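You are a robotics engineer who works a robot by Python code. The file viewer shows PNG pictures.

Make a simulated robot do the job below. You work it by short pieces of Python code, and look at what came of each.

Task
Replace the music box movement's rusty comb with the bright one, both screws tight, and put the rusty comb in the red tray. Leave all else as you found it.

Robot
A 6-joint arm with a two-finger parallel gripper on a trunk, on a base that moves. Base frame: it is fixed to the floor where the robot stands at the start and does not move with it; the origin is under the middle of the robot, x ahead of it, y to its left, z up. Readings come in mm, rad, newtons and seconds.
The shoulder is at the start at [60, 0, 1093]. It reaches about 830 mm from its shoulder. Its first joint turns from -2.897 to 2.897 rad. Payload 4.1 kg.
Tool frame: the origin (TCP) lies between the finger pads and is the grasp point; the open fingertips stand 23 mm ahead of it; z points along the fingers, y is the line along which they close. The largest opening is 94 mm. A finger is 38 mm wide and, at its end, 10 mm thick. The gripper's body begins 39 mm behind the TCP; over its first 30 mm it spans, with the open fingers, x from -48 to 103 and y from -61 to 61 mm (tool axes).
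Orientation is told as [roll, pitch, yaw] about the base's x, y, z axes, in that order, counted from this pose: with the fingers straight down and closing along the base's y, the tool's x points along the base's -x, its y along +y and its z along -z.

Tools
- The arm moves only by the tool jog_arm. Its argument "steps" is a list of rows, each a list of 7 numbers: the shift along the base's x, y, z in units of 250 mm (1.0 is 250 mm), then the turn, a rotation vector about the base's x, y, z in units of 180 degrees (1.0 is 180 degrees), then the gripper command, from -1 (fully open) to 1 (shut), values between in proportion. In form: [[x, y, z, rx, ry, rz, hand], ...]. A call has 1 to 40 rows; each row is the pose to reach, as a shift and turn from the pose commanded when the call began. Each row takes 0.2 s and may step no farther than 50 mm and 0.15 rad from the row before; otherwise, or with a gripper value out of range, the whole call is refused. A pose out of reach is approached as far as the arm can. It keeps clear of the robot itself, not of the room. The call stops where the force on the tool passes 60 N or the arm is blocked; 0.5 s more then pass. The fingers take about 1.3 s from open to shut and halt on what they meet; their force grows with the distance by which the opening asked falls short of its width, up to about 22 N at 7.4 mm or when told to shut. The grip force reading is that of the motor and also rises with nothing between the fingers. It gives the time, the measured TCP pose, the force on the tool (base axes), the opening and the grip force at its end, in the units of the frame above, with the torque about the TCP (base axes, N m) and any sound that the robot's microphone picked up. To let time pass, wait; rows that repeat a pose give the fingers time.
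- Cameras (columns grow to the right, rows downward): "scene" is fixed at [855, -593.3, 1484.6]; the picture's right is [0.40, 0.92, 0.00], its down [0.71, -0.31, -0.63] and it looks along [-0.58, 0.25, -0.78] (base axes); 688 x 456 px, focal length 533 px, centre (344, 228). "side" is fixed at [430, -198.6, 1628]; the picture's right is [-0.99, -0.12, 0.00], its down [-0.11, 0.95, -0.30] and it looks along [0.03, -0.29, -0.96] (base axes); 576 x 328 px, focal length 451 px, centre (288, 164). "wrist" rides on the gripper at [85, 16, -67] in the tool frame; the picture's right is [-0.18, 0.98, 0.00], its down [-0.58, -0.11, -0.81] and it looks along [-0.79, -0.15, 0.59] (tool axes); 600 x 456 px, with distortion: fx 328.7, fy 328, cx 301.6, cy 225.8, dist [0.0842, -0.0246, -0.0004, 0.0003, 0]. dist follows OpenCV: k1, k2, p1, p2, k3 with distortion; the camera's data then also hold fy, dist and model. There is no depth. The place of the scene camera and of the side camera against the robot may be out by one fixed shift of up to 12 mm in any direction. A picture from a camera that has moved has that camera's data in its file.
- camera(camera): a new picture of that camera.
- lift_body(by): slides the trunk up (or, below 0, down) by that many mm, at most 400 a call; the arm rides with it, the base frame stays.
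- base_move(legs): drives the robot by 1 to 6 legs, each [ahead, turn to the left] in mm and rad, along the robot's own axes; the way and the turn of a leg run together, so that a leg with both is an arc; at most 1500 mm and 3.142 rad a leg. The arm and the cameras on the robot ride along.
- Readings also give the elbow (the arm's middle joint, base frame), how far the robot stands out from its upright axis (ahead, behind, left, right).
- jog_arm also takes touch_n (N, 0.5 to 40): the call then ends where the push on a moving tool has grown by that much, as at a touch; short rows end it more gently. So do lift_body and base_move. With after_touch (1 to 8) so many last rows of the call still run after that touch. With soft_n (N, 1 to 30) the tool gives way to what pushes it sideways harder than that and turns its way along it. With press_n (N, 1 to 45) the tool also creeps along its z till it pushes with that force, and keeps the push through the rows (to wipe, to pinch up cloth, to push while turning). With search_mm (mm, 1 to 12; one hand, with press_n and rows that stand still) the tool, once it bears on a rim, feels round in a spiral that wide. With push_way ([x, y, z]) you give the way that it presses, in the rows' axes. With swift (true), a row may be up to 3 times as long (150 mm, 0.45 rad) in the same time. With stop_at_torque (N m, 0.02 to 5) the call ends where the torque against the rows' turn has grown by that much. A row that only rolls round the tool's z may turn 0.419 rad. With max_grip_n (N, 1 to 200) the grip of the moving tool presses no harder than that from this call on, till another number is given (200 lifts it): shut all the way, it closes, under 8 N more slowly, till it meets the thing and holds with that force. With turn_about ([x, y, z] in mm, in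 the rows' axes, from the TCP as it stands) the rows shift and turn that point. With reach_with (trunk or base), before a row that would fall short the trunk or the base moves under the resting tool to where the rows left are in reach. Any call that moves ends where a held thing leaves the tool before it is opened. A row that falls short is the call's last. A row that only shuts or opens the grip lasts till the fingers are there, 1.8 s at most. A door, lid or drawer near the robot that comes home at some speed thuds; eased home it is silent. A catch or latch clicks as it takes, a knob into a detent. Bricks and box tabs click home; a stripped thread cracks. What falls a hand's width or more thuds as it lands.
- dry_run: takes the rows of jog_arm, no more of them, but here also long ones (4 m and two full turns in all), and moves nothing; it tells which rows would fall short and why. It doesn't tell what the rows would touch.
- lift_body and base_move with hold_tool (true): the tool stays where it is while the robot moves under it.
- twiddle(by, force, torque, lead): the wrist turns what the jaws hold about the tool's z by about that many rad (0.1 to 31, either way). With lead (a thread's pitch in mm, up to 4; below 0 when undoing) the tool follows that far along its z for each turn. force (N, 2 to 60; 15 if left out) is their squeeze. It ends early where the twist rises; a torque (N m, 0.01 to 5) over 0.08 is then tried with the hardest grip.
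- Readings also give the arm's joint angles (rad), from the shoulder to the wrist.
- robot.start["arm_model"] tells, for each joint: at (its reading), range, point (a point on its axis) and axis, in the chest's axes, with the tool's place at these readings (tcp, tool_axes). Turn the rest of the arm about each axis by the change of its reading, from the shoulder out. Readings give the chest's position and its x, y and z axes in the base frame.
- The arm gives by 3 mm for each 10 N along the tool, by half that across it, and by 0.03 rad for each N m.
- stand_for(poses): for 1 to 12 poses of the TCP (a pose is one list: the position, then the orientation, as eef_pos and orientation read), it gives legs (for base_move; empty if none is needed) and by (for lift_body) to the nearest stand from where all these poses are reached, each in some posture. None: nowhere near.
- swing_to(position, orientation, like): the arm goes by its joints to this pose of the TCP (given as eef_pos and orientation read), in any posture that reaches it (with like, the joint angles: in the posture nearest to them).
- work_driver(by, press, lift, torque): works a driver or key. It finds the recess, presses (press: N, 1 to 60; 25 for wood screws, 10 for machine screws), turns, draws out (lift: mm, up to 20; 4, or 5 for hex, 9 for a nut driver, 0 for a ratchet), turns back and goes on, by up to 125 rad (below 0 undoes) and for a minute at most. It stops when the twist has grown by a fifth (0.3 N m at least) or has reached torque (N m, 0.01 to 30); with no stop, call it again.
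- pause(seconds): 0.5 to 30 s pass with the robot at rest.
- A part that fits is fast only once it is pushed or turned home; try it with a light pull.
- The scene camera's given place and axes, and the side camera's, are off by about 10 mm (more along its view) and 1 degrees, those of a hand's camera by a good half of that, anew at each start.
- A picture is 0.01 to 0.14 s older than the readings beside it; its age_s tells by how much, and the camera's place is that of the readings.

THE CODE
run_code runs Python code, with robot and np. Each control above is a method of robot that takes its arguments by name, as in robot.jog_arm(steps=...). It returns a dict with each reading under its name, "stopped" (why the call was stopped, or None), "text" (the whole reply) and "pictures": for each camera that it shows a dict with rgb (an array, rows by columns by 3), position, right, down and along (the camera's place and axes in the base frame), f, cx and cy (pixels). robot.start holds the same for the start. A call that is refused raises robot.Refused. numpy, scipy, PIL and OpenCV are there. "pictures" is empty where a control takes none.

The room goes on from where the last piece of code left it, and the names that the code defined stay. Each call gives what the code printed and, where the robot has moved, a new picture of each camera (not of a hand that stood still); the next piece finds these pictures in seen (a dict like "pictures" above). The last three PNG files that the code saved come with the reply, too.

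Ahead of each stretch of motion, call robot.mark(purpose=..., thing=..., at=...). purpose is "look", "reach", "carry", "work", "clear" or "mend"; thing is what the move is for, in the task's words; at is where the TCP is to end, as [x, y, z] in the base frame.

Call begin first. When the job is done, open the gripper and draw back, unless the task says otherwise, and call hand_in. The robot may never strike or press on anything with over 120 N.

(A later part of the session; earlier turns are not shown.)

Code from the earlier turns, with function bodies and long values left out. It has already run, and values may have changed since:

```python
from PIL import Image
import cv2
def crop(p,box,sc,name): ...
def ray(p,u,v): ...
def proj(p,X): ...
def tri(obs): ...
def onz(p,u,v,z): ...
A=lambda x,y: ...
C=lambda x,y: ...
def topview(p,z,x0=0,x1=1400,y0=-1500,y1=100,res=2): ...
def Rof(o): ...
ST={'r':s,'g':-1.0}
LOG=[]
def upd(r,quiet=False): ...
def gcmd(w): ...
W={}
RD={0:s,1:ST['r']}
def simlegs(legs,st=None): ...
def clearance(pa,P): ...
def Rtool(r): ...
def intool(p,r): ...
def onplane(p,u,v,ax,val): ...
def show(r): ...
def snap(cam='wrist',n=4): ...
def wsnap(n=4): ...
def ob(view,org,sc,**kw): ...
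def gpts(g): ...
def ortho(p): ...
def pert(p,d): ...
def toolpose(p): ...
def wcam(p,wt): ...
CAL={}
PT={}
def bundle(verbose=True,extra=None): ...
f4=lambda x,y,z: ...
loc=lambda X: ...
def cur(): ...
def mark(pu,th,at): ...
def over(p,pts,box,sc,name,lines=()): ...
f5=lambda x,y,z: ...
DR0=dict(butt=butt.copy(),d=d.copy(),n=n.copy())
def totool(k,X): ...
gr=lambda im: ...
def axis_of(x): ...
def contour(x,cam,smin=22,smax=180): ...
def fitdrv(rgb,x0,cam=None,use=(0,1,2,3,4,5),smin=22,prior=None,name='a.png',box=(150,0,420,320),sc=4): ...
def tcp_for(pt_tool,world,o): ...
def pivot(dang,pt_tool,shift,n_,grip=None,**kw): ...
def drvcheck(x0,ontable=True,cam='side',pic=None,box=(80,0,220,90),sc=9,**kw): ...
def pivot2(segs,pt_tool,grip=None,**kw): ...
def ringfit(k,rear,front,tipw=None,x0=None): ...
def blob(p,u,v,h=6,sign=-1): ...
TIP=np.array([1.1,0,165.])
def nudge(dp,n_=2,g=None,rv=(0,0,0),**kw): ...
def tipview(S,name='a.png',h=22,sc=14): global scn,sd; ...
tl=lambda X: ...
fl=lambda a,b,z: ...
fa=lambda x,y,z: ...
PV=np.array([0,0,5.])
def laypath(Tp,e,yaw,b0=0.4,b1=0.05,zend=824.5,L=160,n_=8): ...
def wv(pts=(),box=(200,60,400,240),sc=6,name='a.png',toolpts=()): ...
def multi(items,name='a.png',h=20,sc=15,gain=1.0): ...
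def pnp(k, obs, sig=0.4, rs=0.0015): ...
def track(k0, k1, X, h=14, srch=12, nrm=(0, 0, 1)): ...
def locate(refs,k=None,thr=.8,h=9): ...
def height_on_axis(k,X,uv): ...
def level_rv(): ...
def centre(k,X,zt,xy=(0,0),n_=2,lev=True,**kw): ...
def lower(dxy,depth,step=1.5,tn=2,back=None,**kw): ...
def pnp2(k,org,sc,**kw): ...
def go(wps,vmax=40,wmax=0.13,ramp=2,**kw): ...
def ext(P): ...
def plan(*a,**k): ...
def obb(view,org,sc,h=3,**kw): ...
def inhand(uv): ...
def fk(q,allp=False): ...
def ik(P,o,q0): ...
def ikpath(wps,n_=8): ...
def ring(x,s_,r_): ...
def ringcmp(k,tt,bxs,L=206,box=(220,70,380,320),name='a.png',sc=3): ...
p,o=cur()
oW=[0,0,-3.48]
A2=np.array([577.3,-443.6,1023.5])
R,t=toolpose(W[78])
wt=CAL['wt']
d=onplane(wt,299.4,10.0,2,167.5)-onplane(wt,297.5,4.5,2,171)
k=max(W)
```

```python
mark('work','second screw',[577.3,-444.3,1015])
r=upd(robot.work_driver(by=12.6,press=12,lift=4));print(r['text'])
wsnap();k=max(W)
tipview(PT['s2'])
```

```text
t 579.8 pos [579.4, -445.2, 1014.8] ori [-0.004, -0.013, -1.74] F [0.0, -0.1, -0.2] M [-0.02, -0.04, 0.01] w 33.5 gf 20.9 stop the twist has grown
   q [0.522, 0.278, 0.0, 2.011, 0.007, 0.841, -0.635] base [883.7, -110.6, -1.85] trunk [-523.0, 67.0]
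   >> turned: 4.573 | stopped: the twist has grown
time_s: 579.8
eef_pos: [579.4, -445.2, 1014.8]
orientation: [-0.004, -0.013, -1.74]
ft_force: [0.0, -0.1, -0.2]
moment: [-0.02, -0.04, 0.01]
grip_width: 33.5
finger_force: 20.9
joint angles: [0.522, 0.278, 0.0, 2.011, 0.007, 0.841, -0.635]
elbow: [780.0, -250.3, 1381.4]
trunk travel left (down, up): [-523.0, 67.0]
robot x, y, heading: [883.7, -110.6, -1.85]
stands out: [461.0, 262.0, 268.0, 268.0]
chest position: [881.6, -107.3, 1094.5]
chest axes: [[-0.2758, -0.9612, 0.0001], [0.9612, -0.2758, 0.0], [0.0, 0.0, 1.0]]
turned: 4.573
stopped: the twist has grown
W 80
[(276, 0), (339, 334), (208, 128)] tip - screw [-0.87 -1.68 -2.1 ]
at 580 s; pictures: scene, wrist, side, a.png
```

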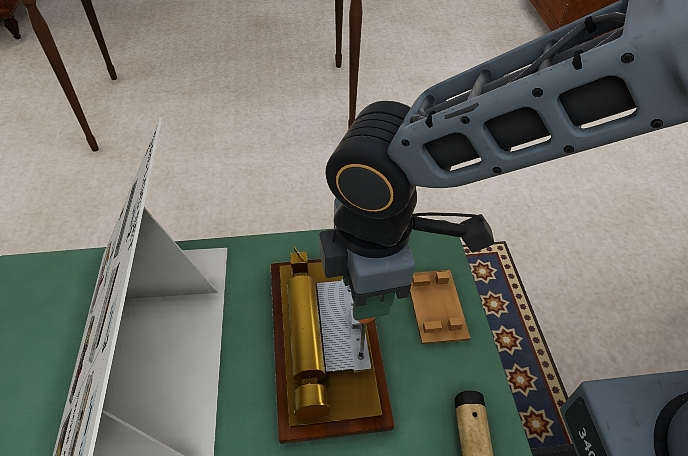

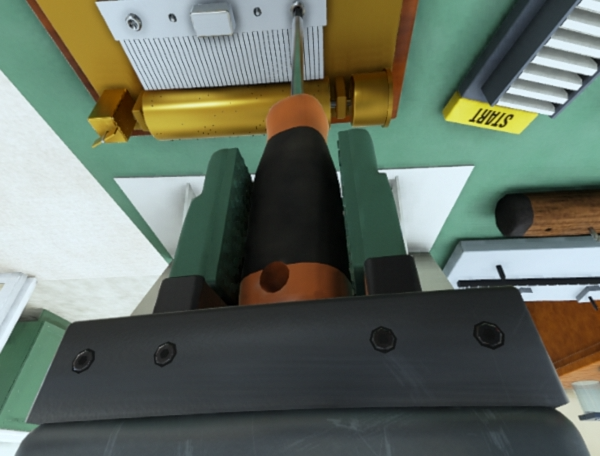

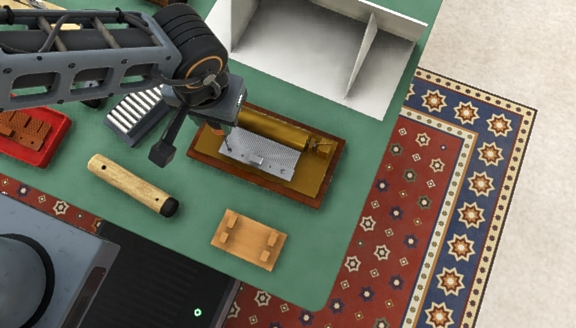

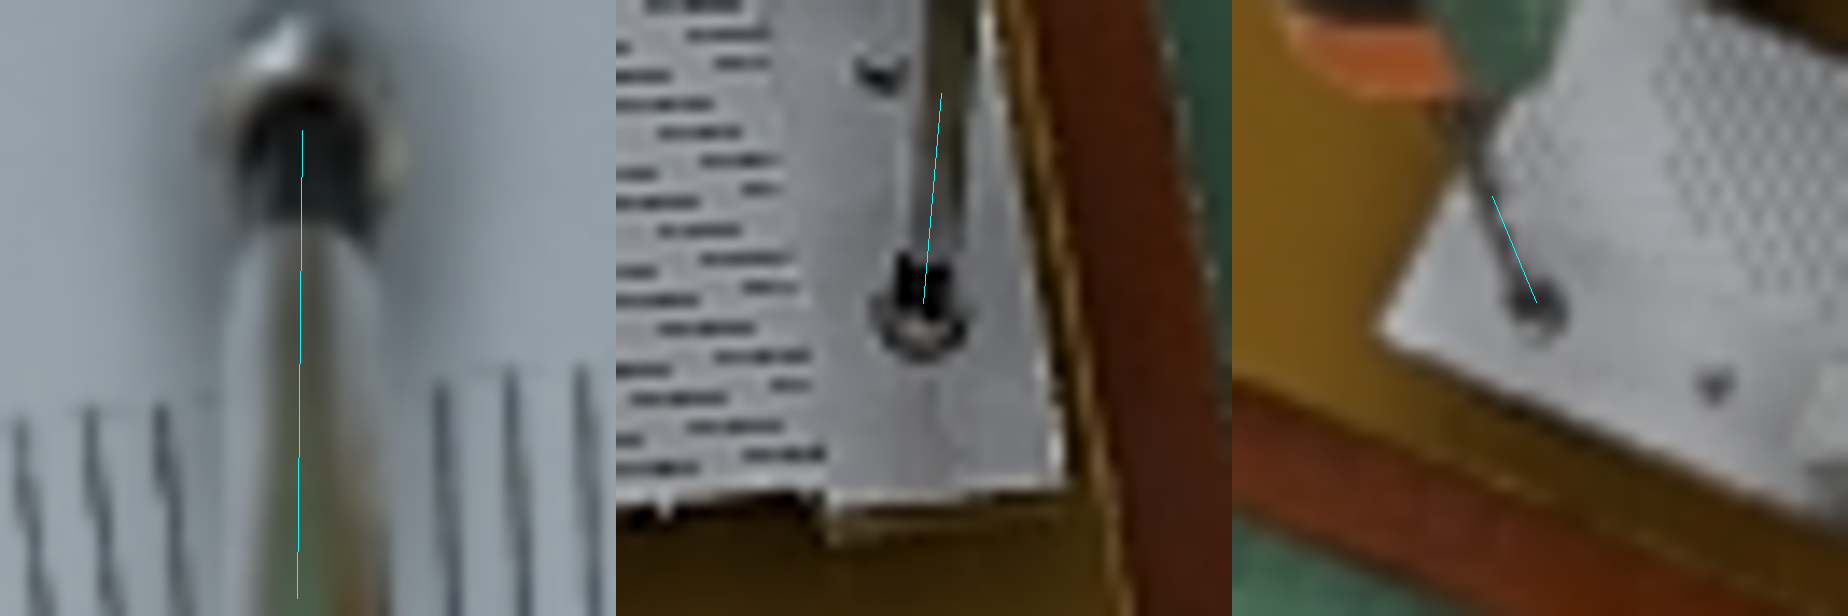

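```python
ST['yaw']=-1.74
def snug(tq=0.4,ang=0.3,n_=12):
    z=Rtool(ST['r'])[:,2]
    rows=[[0,0,0,0,0,0,1.]]*3+[[0,0,0,*[float(v) for v in z*ang*i/n_/np.pi],1.] for i in range(1,n_+1)]
    r=upd(robot.jog_arm(steps=rows,press_n=12,stop_at_torque=tq));print(r['text']);return r
r=snug()
wsnap();k=max(W)
Image.fromarray(np.hstack([cv2.resize(W[k_]['rgb'][0:320,220:380],None,fx=3,fy=3,interpolation=cv2.INTER_CUBIC) for k_ in (80,k)])).save('b.png')
```

```text
t 583.7 pos [578.4, -443.8, 1015.1] ori [0.002, -0.019, -1.94] F [-0.3, 0.1, -0.8] M [0.03, -0.01, 0.03] w 33.5 gf 21.0 stop stopped in row 13: the torque grew by the amount asked; the commanded pose is now the measured one
   q [0.527, 0.276, 0.0, 2.012, 0.012, 0.838, -0.447] base [883.7, -110.6, -1.85] trunk [-523.0, 67.0]
   >> joints allow a turn about the tool's z of: [3.316, -2.443] | stopped in row 13: the torque grew by the amount asked; the commanded pose is now the measured one
time_s: 583.7
eef_pos: [578.4, -443.8, 1015.1]
orientation: [0.002, -0.019, -1.94]
ft_force: [-0.3, 0.1, -0.8]
moment: [0.03, -0.01, 0.03]
grip_width: 33.5
finger_force: 21.0
joint angles: [0.527, 0.276, 0.0, 2.012, 0.012, 0.838, -0.447]
elbow: [780.7, -249.9, 1383.9]
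joints allow a turn about the tool's z of: [3.316, -2.443]
trunk travel left (down, up): [-523.0, 67.0]
robot x, y, heading: [883.7, -110.6, -1.85]
stands out: [460.0, 262.0, 268.0, 268.0]
chest position: [881.7, -107.3, 1094.6]
chest axes: [[-0.2758, -0.9612, 0.0001], [0.9612, -0.2758, -0.0001], [0.0001, 0.0001, 1.0]]
stopped in row 13: the torque grew by the amount asked; the commanded pose is now the measured one
W 81
at 584 s; pictures: scene, wrist, side, b.png
```

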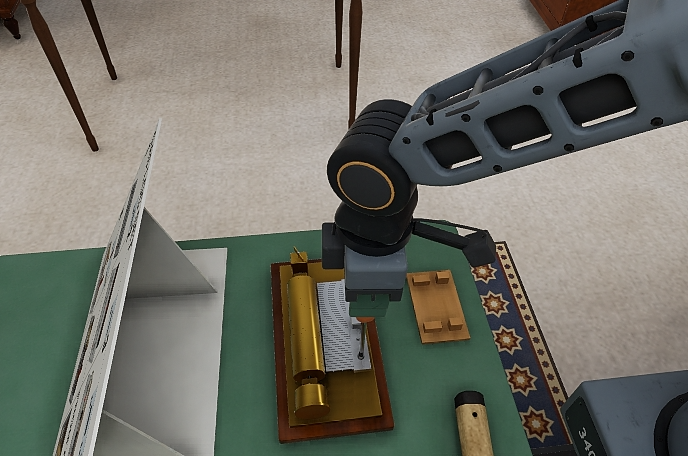

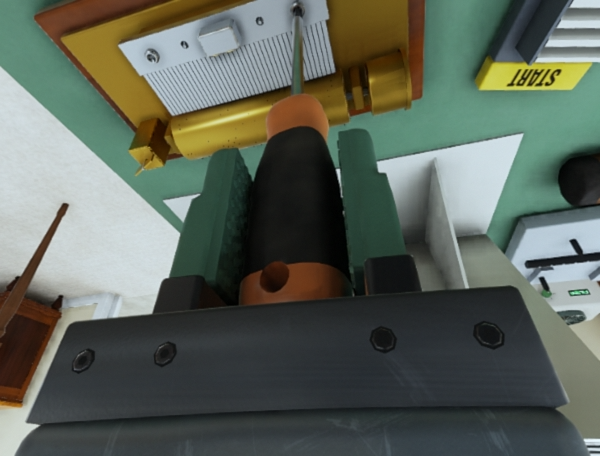

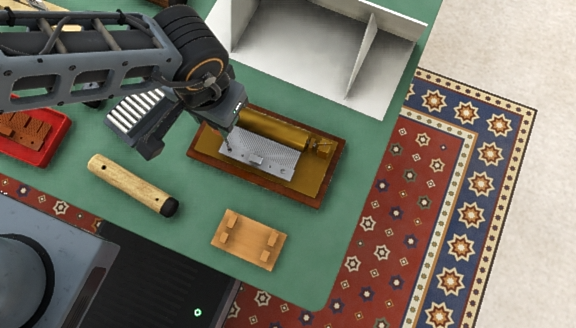

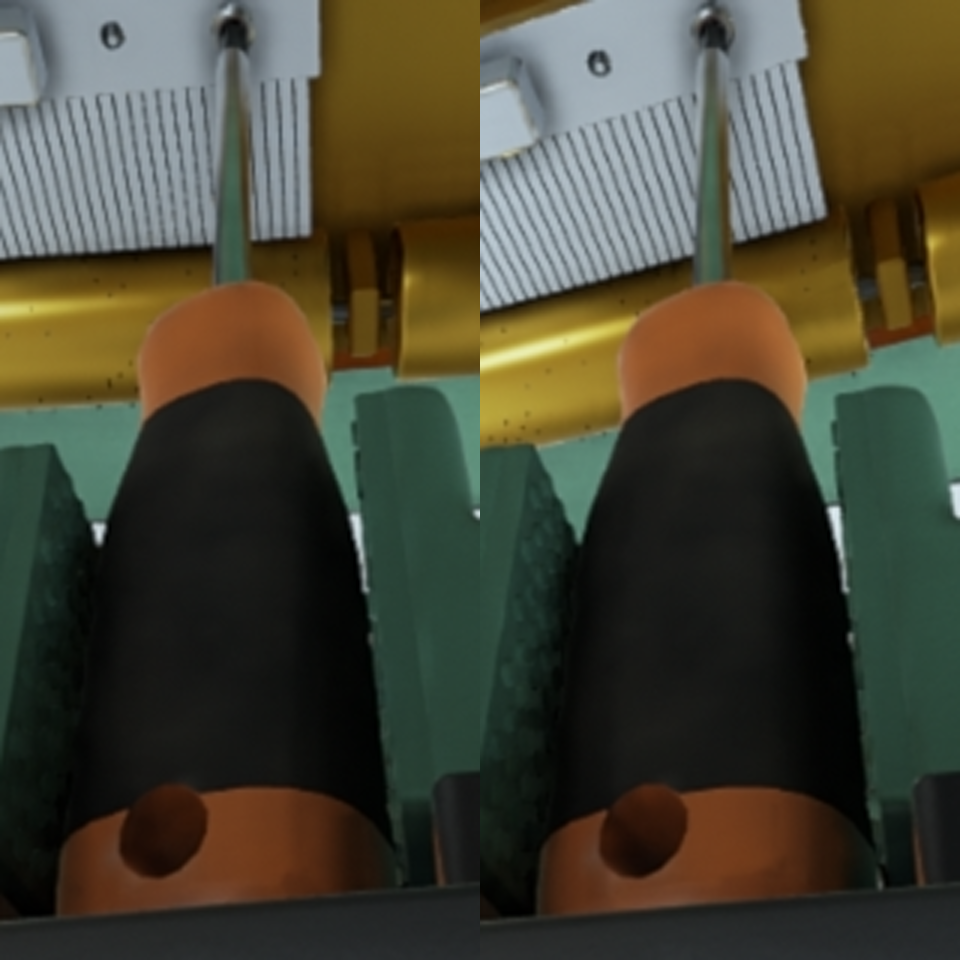

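```python
ST['yaw']=-1.94
p,o=cur();oW=[0,0,-1.94]
A1=np.array([478.0,-418.8,1022.7])
mark('carry','screwdriver',A1)
r=go([(p+[0,0,24],o,None),(A1+[0,0,16],oW,None),(A1,oW,None)],vmax=18,wmax=0.1,ramp=1.6)
wsnap();k=max(W)
tipview(PT['s1'])
multi([(W[15],298,15),(W[79],298,15),(W[k],298,15)],'b.png',h=15,sc=16,gain=1.2)
```

```text
t 586.0 pos [478.8, -421.0, 1022.4] ori [-0.004, 0.003, -1.938] F [-0.1, 0.6, -1.6] M [0.02, 0.0, -0.03] w 33.5 gf 21.1 stop None
   q [0.709, 0.443, 0.0, 1.737, -0.003, 0.962, -0.618] base [883.8, -110.6, -1.85] trunk [-523.0, 67.0]
   >> joints allow a turn about the tool's z of: [3.491, -2.269]
W 82
[(274, 0), (328, 266), (261, 149)] tip - screw [-1.18 -3.2   5.3 ]
[(283, 0), (283, 0), (283, 0)]
at 586 s; pictures: scene, wrist, side, a.png, b.png
```

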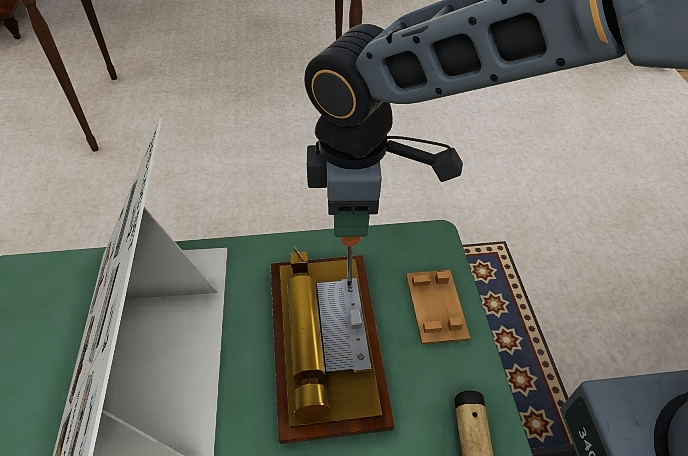

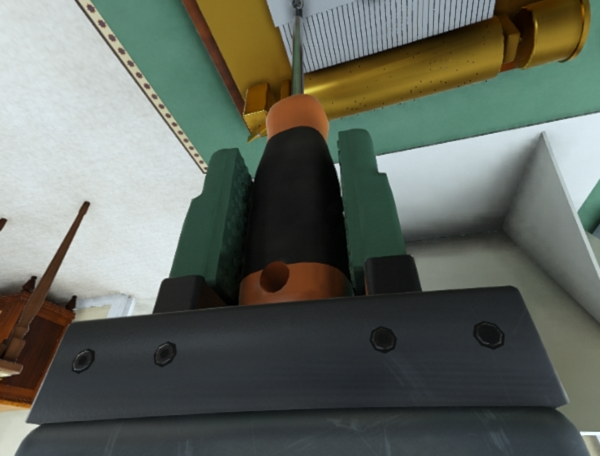

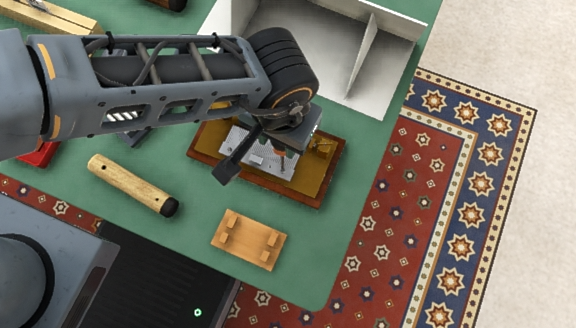

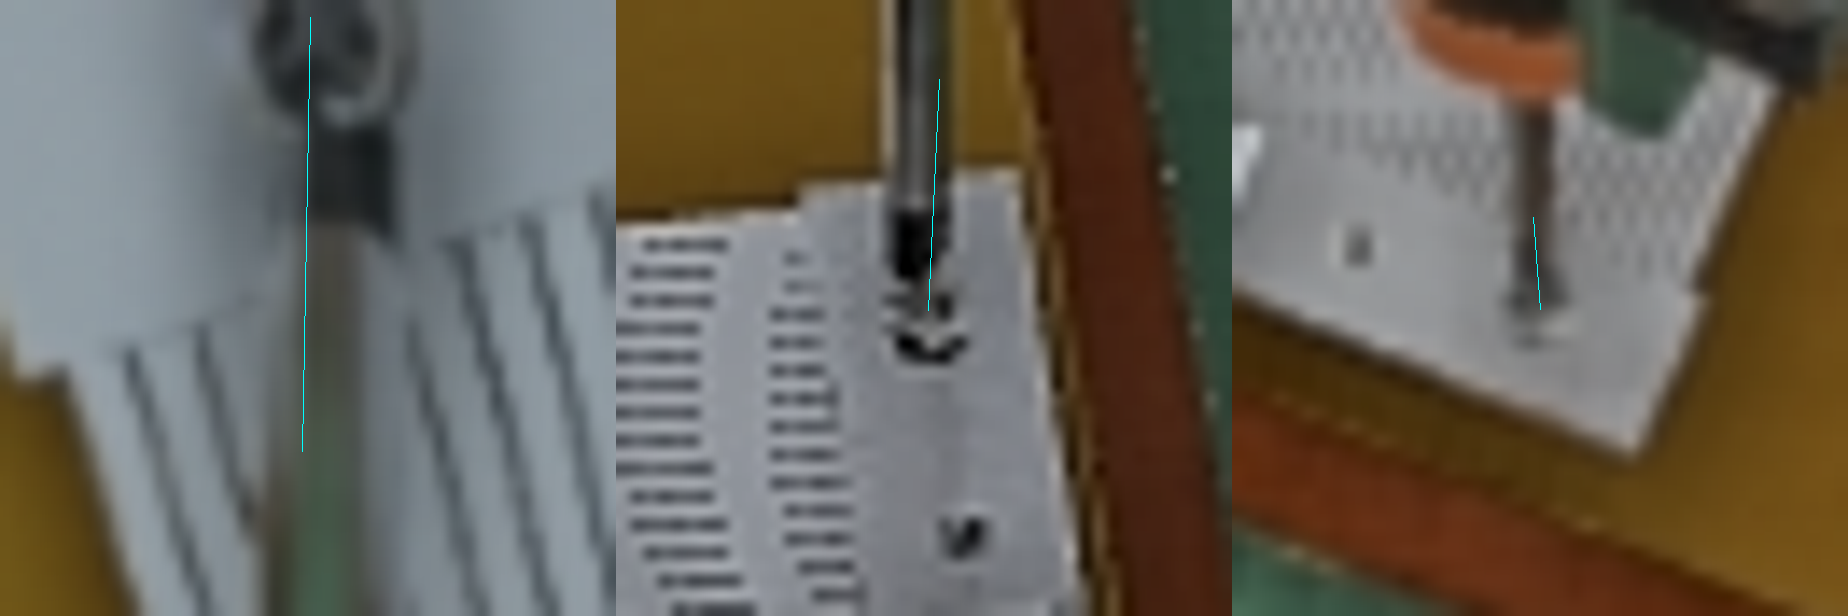

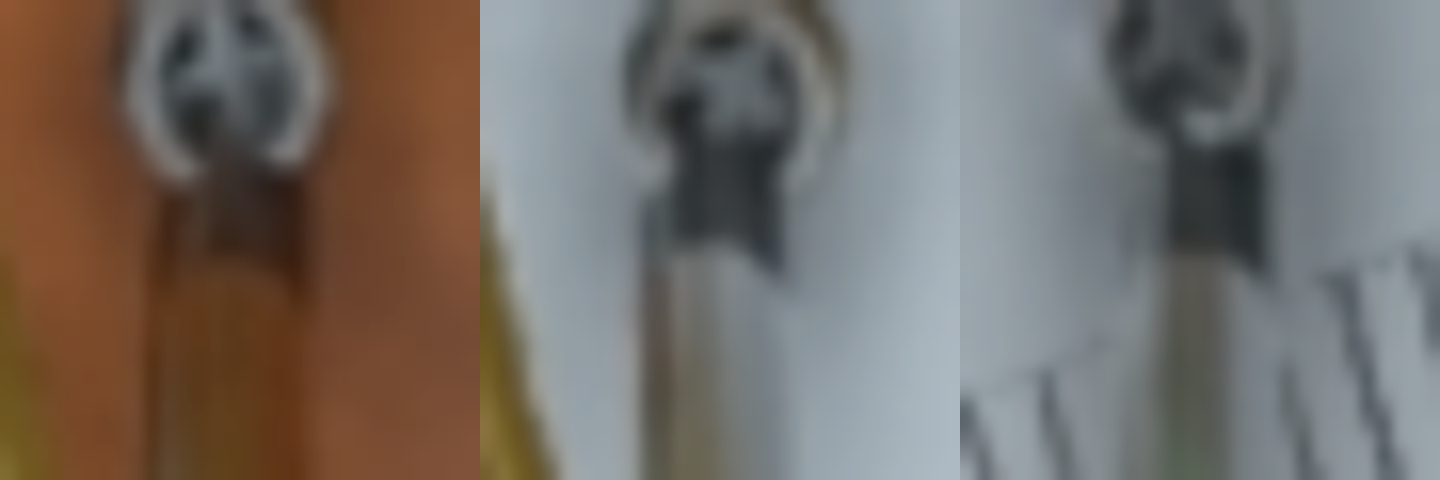

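```python
R,t=toolpose(W[82])
d=onplane(wt,297.0,2.2,2,171)-onplane(wt,297.7,5.0,2,171);print(d)
r=nudge(R@(d*.85),1)
wsnap();k=max(W)
tipview(PT['s1'])
multi([(W[15],298,15),(W[79],298,15),(W[k],298,15)],'b.png',h=15,sc=16,gain=1.2)
```

```text
[ 1.54 -0.14  0.  ]
t 586.5 pos [480.1, -419.5, 1022.0] ori [-0.002, 0.003, -1.938] F [0.5, -0.6, -0.4] M [0.01, -0.01, -0.01] w 33.5 gf 20.9 stop None
   q [0.71, 0.438, 0.0, 1.745, -0.003, 0.958, -0.62] base [883.8, -110.6, -1.85] trunk [-523.0, 67.0]
   >> joints allow a turn about the tool's z of: [3.491, -2.269]
W 83
[(273, 0), (328, 266), (261, 149)] tip - screw [ 0.46 -1.54  5.86]
[(283, 0), (283, 0), (283, 0)]
at 587 s; pictures: scene, wrist, side, a.png, b.png
```

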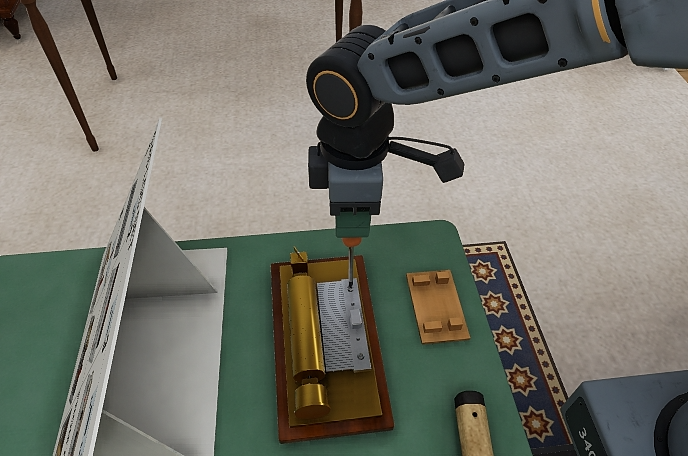

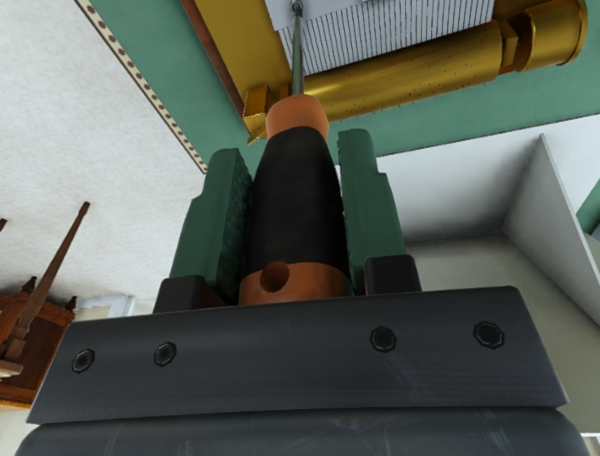

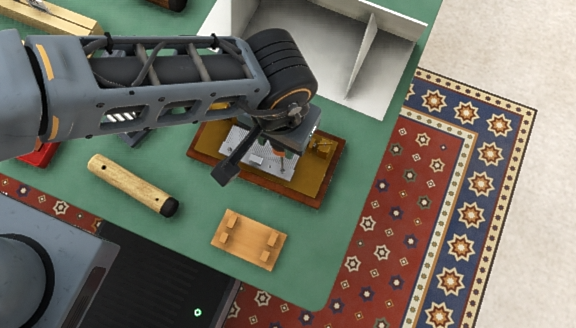

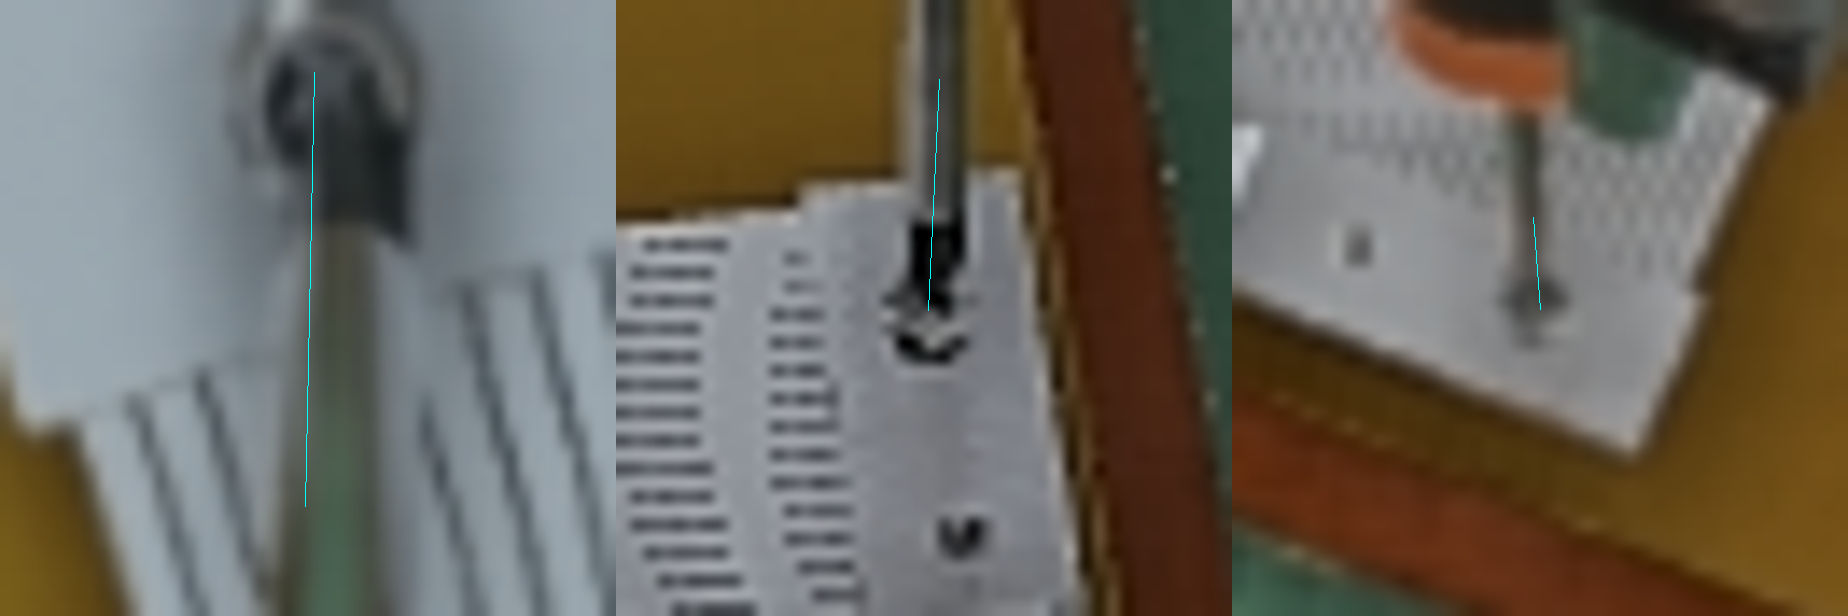

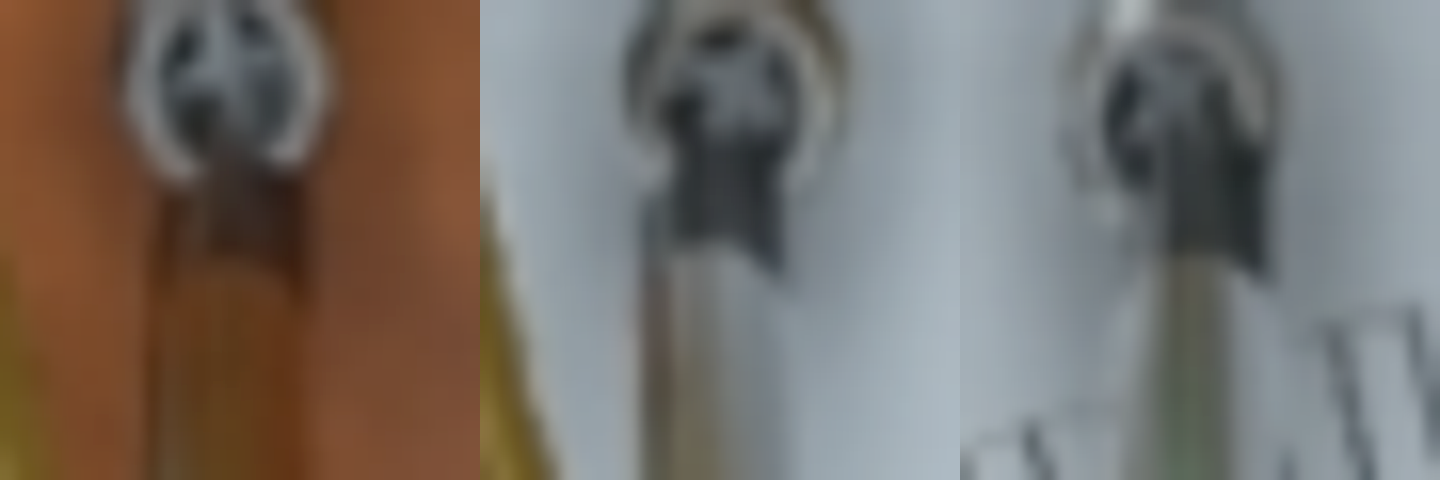

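```python
mark('work','first screw',[479,-418.5,1015])
r=upd(robot.work_driver(by=12.6,press=12,lift=4));print(r['text'])
wsnap();k=max(W)
tipview(PT['s1'])
```

```text
t 619.6 pos [478.4, -417.0, 1014.2] ori [-0.001, -0.009, -0.526] F [-0.1, 0.1, 0.2] M [0.02, 0.0, 0.02] w 33.5 gf 20.5 stop the twist has grown
   q [0.719, 0.452, 0.0, 1.749, 0.01, 0.948, -2.049] base [883.7, -110.6, -1.85] trunk [-523.0, 67.0]
   >> turned: 1.169 | stopped: the twist has grown
time_s: 619.6
eef_pos: [478.4, -417.0, 1014.2]
orientation: [-0.001, -0.009, -0.526]
ft_force: [-0.1, 0.1, 0.2]
moment: [0.02, 0.0, 0.02]
grip_width: 33.5
finger_force: 20.5
joint angles: [0.719, 0.452, 0.0, 1.749, 0.01, 0.948, -2.049]
elbow: [724.5, -259.3, 1356.8]
trunk travel left (down, up): [-523.0, 67.0]
robot x, y, heading: [883.7, -110.6, -1.85]
stands out: [464.0, 262.0, 268.0, 413.0]
chest position: [881.6, -107.3, 1094.6]
chest axes: [[-0.2757, -0.9612, 0.0001], [0.9612, -0.2757, -0.0001], [0.0001, 0.0001, 1.0]]
turned: 1.169
stopped: the twist has grown
W 84
[(276, 0), (328, 266), (261, 149)] tip - screw [ 0.32 -1.27 -0.78]
at 620 s; pictures: scene, wrist, side, a.png
```

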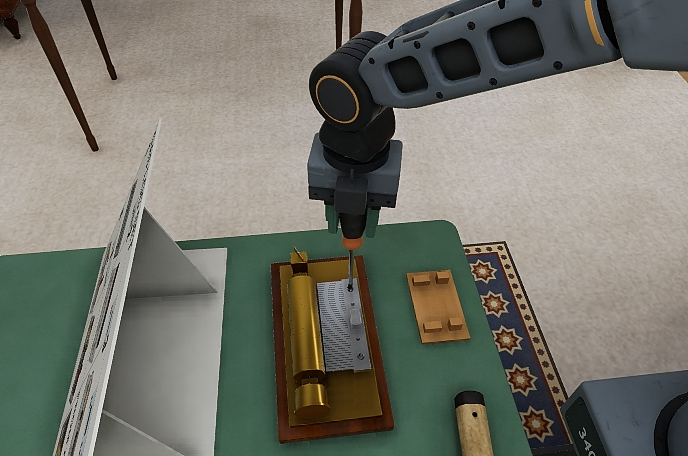

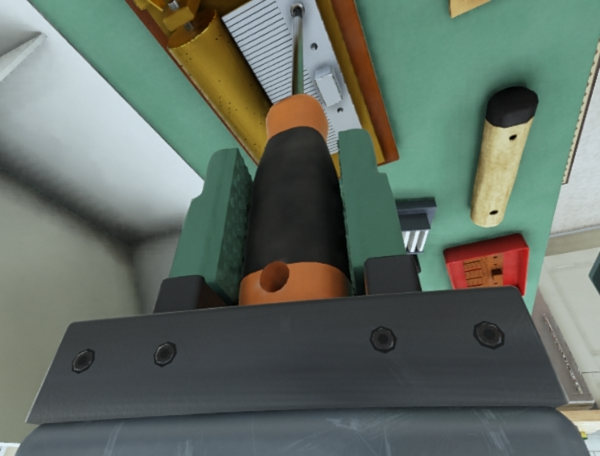

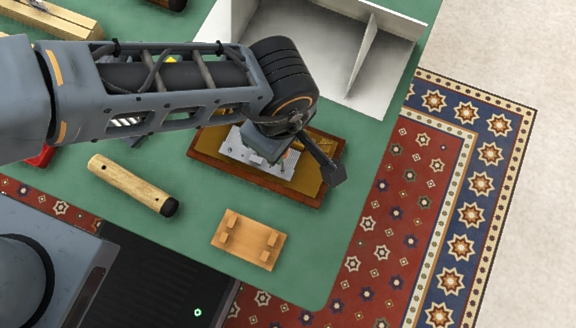

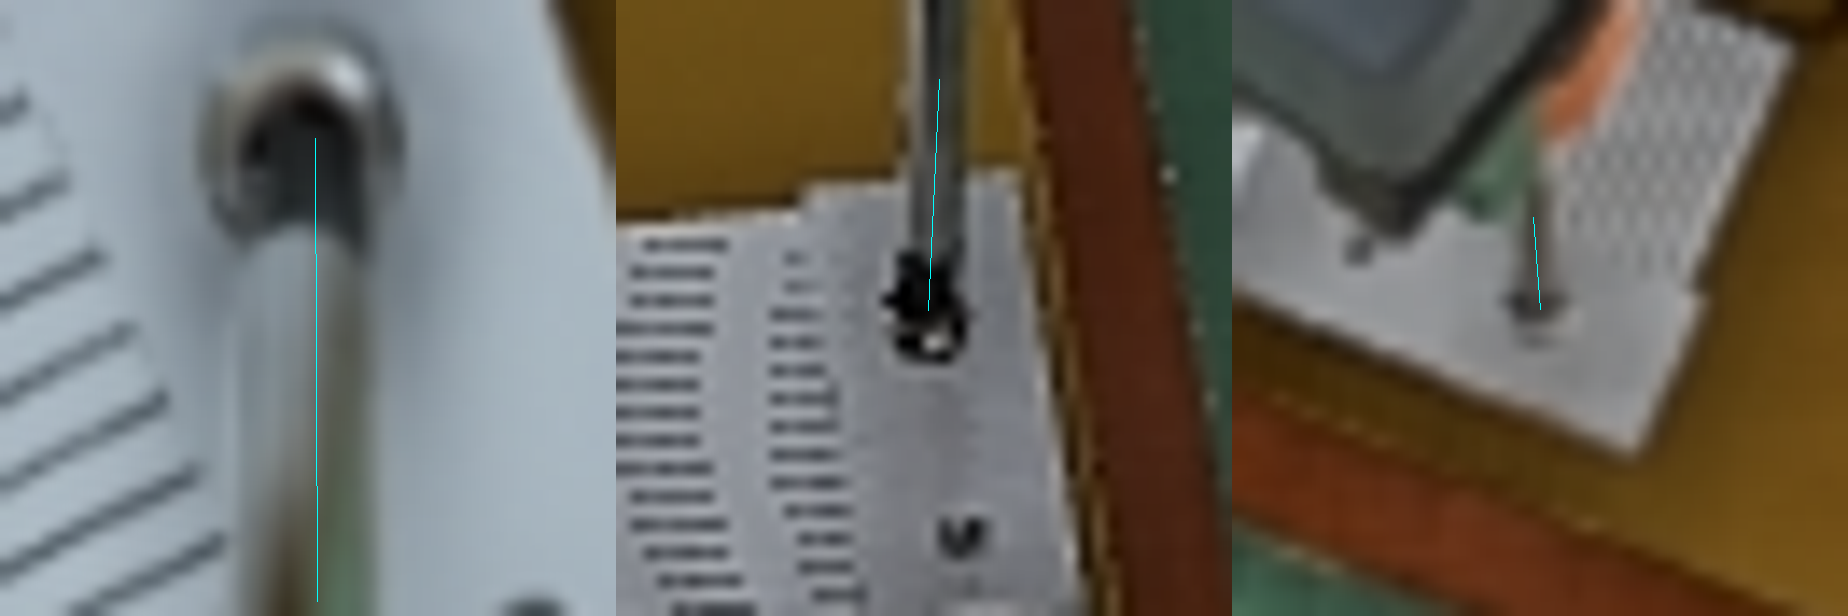

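```python
ST['yaw']=-0.526
r=snug()
ST['yaw']=r['orientation'][2]
wsnap();k=max(W)
for k_ in (3,4,5,6,7,8): print(k_,RD[k_]['time_s'] if k_ in RD else None)
Image.fromarray(np.vstack([np.hstack([W[k_]['rgb'] for k_ in kk]) for kk in ((2,4),(5,8))])).save('b.png')
for l in LOG:
    if 130<l['time_s']<185: print(l['time_s'],l['eef_pos'],l['orientation'],l['ft_force'],l['grip_width'],l['finger_force'],l['joint angles'],(l['stopped'] or '')[:30])
```

```text
t 622.5 pos [478.4, -416.8, 1014.2] ori [0.001, -0.012, -0.706] F [0.1, 0.1, -0.2] M [-0.02, -0.03, 0.01] w 33.5 gf 20.6 stop stopped in row 13: the torque grew by the amount asked; the commanded pose is now the measured one
   q [0.721, 0.45, 0.0, 1.751, 0.014, 0.944, -1.871] base [883.7, -110.6, -1.85] trunk [-523.0, 67.0]
   >> joints allow a turn about the tool's z of: [4.887, -1.047] | stopped in row 13: the torque grew by the amount asked; the commanded pose is now the measured one
time_s: 622.5
eef_pos: [478.4, -416.8, 1014.2]
orientation: [0.001, -0.012, -0.706]
ft_force: [0.1, 0.1, -0.2]
moment: [-0.02, -0.03, 0.01]
grip_width: 33.5
finger_force: 20.6
joint angles: [0.721, 0.45, 0.0, 1.751, 0.014, 0.944, -1.871]
elbow: [724.5, -259.3, 1356.8]
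joints allow a turn about the tool's z of: [4.887, -1.047]
trunk travel left (down, up): [-523.0, 67.0]
robot x, y, heading: [883.7, -110.6, -1.85]
stands out: [463.0, 262.0, 268.0, 404.0]
chest position: [881.6, -107.3, 1094.5]
chest axes: [[-0.2757, -0.9612, 0.0001], [0.9612, -0.2757, -0.0001], [0.0001, 0.0001, 1.0]]
stopped in row 13: the torque grew by the amount asked; the commanded pose is now the measured one
W 85
3 18.2
4 23.8
5 25.7
6 29.1
7 30.9
8 33.0
160.6 [479.3, -417.1, 1017.6] [-0.001, -0.006, -2.353] [-0.5, 0.0, 0.0] 31.6 22.1 [0.716, 0.442, 0.0, 1.756, 0.0, 0.939, -0.211] 
165.2 [560.0, -366.3, 955.9] [-0.001, 0.392, -0.283] [-0.8, -0.2, -0.5] 31.6 21.8 [0.555, 0.265, 0.0, 2.321, -0.798, 0.468, -1.421] 
168.7 [653.6, -388.5, 826.9] [-0.005, 0.057, -0.269] [-0.1, -0.2, 0.6] 32.0 7.8 [0.454, 0.616, 0.0, 2.36, -0.351, 0.145, -1.688] 
170.8 [654.1, -390.4, 824.8] [-0.005, 0.057, -0.271] [0.4, 0.6, -0.6] 40.4 0.1 [0.45, 0.625, 0.0, 2.351, -0.351, 0.145, -1.682] 
174.6 [578.0, -445.5, 886.2] [0.001, -0.004, -1.846] [-0.1, -0.3, -0.1] 18.5 0.0 [0.525, 0.578, 0.0, 2.044, 0.007, 0.517, -0.538] 
175.5 [579.5, -444.3, 874.2] [0.001, -0.006, -1.842] [1.1, 0.9, 0.5] 18.5 0.0 [0.52, 0.613, 0.0, 2.037, 0.007, 0.489, -0.534]
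at 623 s; pictures: scene, wrist, side, b.png
```

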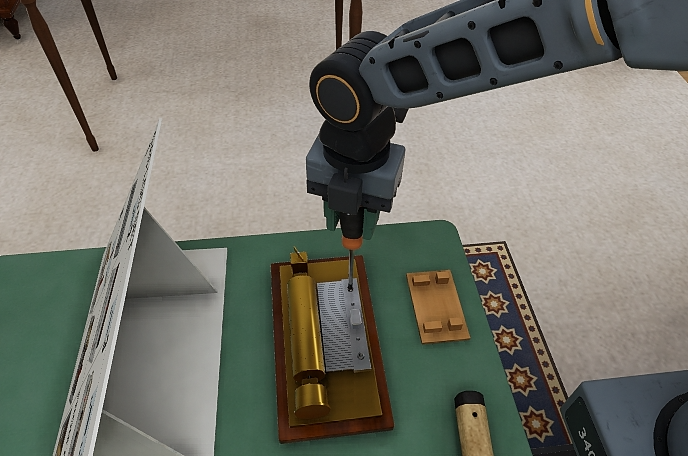

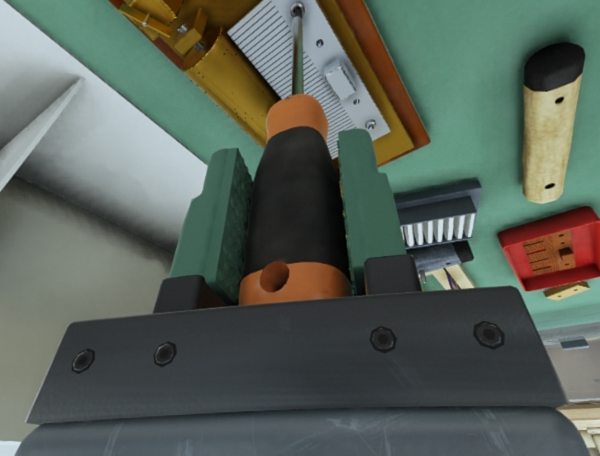

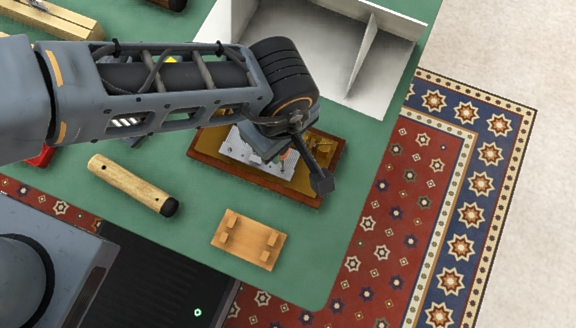

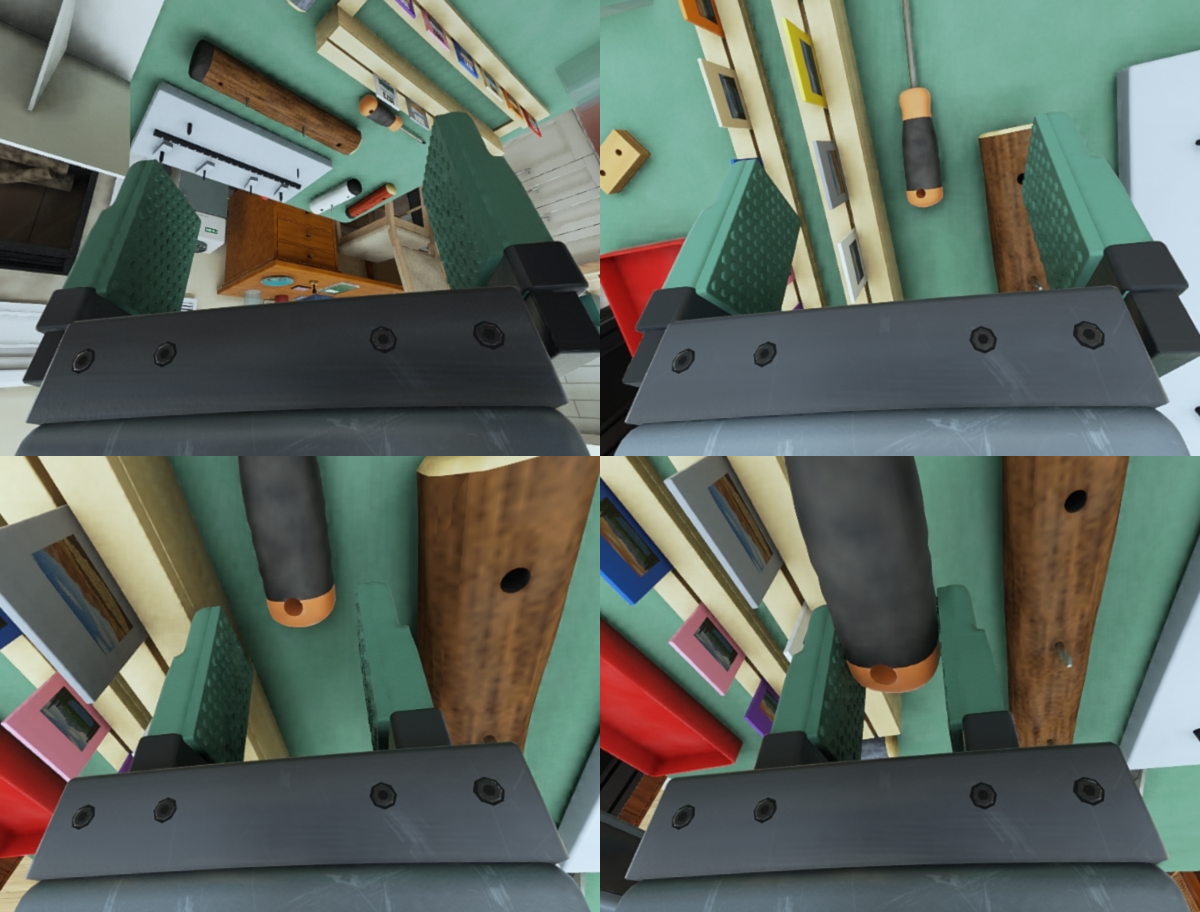

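```python
dD=DR0['d']/np.linalg.norm(DR0['d']);nD=DR0['n']/np.linalg.norm(DR0['n'])
dl=lambda s,n_,z:np.r_[(DR0['butt']+s*dD+n_*nD)[:2],z]
ld=lambda X:np.array([(X-DR0['butt'])@dD,(X-DR0['butt'])@nD,X[2]])
yL=float(np.arctan2(dD[1],dD[0]))
def laypath2(Tp,e,yaw,b0=0.4,b1=0.08,zend=826,L=160,n_=8):
    ph1=np.arccos((zend-5-Tp[2])/L);out=[]
    for f in np.linspace(0,1,n_+1):
        ph=b0+(ph1-b0)*f;o=[0,-(b0+(b1-b0)*f),yaw]
        out.append((tcp_for(PV,Tp+L*(np.sin(ph)*e+np.array([0,0,np.cos(ph)])),o),o,None))
    return out
lp=laypath2(dl(190,-4,799),-dD,yL,b0=0.5)
print([np.round(ld(PT[n_]),0).tolist() for n_ in('c1','c2','c3','c4','lh','rk','dh')])
p,o=cur()
wps=[(p+[0,0,55],o,None),(fl(760,-290,1090),[0,0,-0.6],None),(dl(10,-4,1088),[0,-0.25,yL],None),(lp[0][0]+[0,0,10],lp[0][1],None)]
ikpath([w[:2] for w in wps+lp],3)
print(robot.dry_run(steps=plan(wps+lp,70,0.14,ramp=1))['text'])
```

```text
[[-56.0, 59.0, 889.0], [-7.0, 62.0, 889.0], [20.0, 63.0, 889.0], [69.0, 67.0, 888.0], [22.0, -81.0, 846.0], [-143.0, 31.0, 846.0], [17.0, 1.0, 830.0]]
[ 478. -417. 1069.] [ 0.   -0.01 -0.71] q [ 0.73  0.35 -0.    1.71  0.02  1.08 -1.89] 0.0 0.05 wrist [ 477. -416. 1246.]
[ 653. -485. 1090.] [ 0.   0.  -0.6] q [ 0.31  0.08 -0.    1.99  0.    1.06 -1.57] 0.0 0.16 wrist [ 653. -485. 1267.]
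[1019. -764. 1088.] [ 0.   -0.25 -0.35] q [-0.48  0.8  -0.    0.95  0.22  1.27 -1.08] 0.0 0.6 wrist [ 977. -749. 1259.]
[1114. -798.  954.] [ 0.   -0.5  -0.35] q [-0.56  1.09 -0.    0.85  0.5   0.94 -1.19] 0.0 0.13 wrist [1034. -770. 1109.]
[1114. -798.  944.] [ 0.   -0.5  -0.35] q [-0.56  1.11 -0.    0.85  0.5   0.93 -1.2 ] 0.0 0.01 wrist [1034. -770. 1099.]
[1099. -793.  934.] [ 0.   -0.45 -0.35] q [-0.55  1.1  -0.    0.9   0.45  0.92 -1.19] 0.0 0.02 wrist [1027. -767. 1094.]
[1085. -788.  922.] [ 0.   -0.4  -0.35] q [-0.54  1.09 -0.    0.93  0.4   0.92 -1.18] 0.0 0.02 wrist [1021. -765. 1086.]
[1073. -784.  909.] [ 0.   -0.34 -0.35] q [-0.54  1.1  -0.    0.95  0.35  0.92 -1.16] 0.0 0.02 wrist [1017. -764. 1076.]
[1063. -780.  895.] [ 0.   -0.29 -0.35] q [-0.53  1.12 -0.    0.95  0.3   0.92 -1.14] 0.0 0.02 wrist [1015. -763. 1064.]
[1054. -777.  879.] [ 0.   -0.24 -0.35] q [-0.53  1.14 -0.    0.95  0.24  0.93 -1.11] 0.0 0.02 wrist [1015. -763. 1051.]
[1047. -774.  862.] [ 0.   -0.18 -0.35] q [-0.53  1.17 -0.    0.93  0.19  0.93 -1.07] 0.0 0.02 wrist [1016. -763. 1036.]
[1042. -773.  844.] [ 0.   -0.13 -0.35] q [-0.54  1.22 -0.    0.9   0.13  0.95 -1.04] 0.0 0.02 wrist [1020. -765. 1020.]
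[1038. -771.  826.] [ 0.   -0.08 -0.35] q [-0.55  1.27 -0.    0.84  0.07  0.98 -1.  ] 0.0 0.02 wrist [1025. -767. 1002.]
every row is in reach
at 623 s; pictures: scene, wrist, side
```

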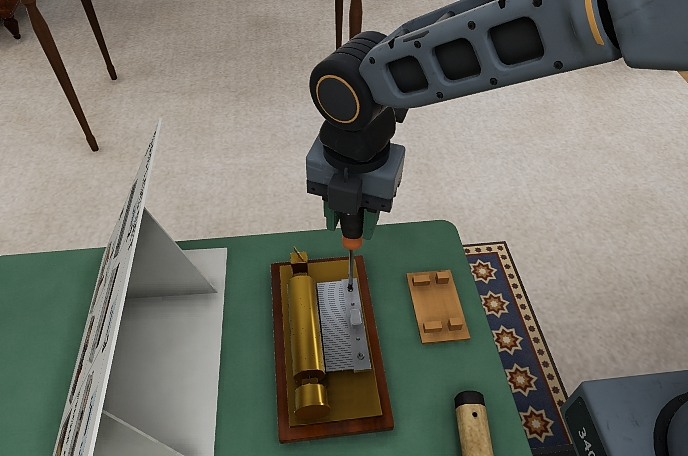

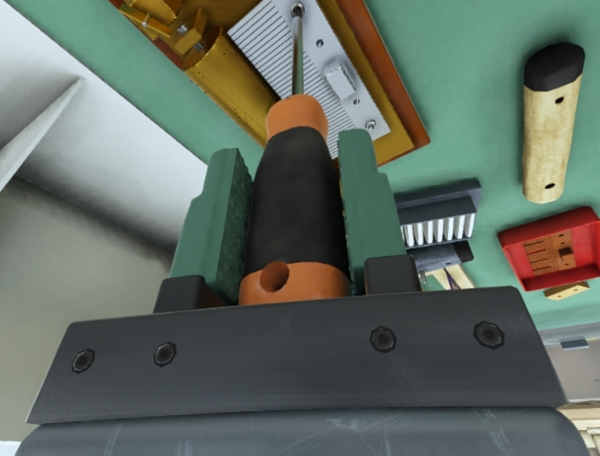

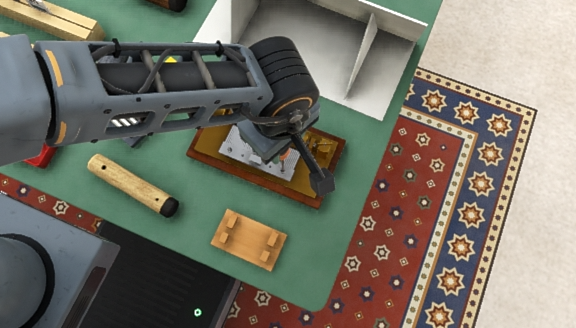

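```python
lp=laypath2(dl(190,-4,799),-dD,yL,b0=0.5,b1=0.04)
mark('carry','screwdriver',lp[-1][0])
r=go(wps,vmax=34,wmax=0.11,ramp=2.2)
wsnap();k=max(W);R,t=toolpose(W[k]);print(ld(t),ld(t+R@TIP))
over(wcam(W[k],CAL['wt']),[PT[n_] for n_ in('c2','c3','c4')]+[dl(208,0,805)],(0,0,600,330),2,'a.png')
```

```text
t 628.5 pos [1114.3, -799.5, 954.8] ori [0.0, -0.501, -0.346] F [0.3, 0.7, -1.3] M [0.0, 0.04, -0.01] w 33.5 gf 21.0 stop None
   q [-0.55, 1.141, 0.0, 0.784, 0.496, 0.97, -1.189] base [883.8, -110.6, -1.85] trunk [-523.0, 67.0]
   >> joints allow a turn about the tool's z of: [4.189, -1.745]
W 86
[112.37  -4.39 954.16] [190.52  -3.98 808.84]
at 629 s; pictures: scene, wrist, side, a.png
```

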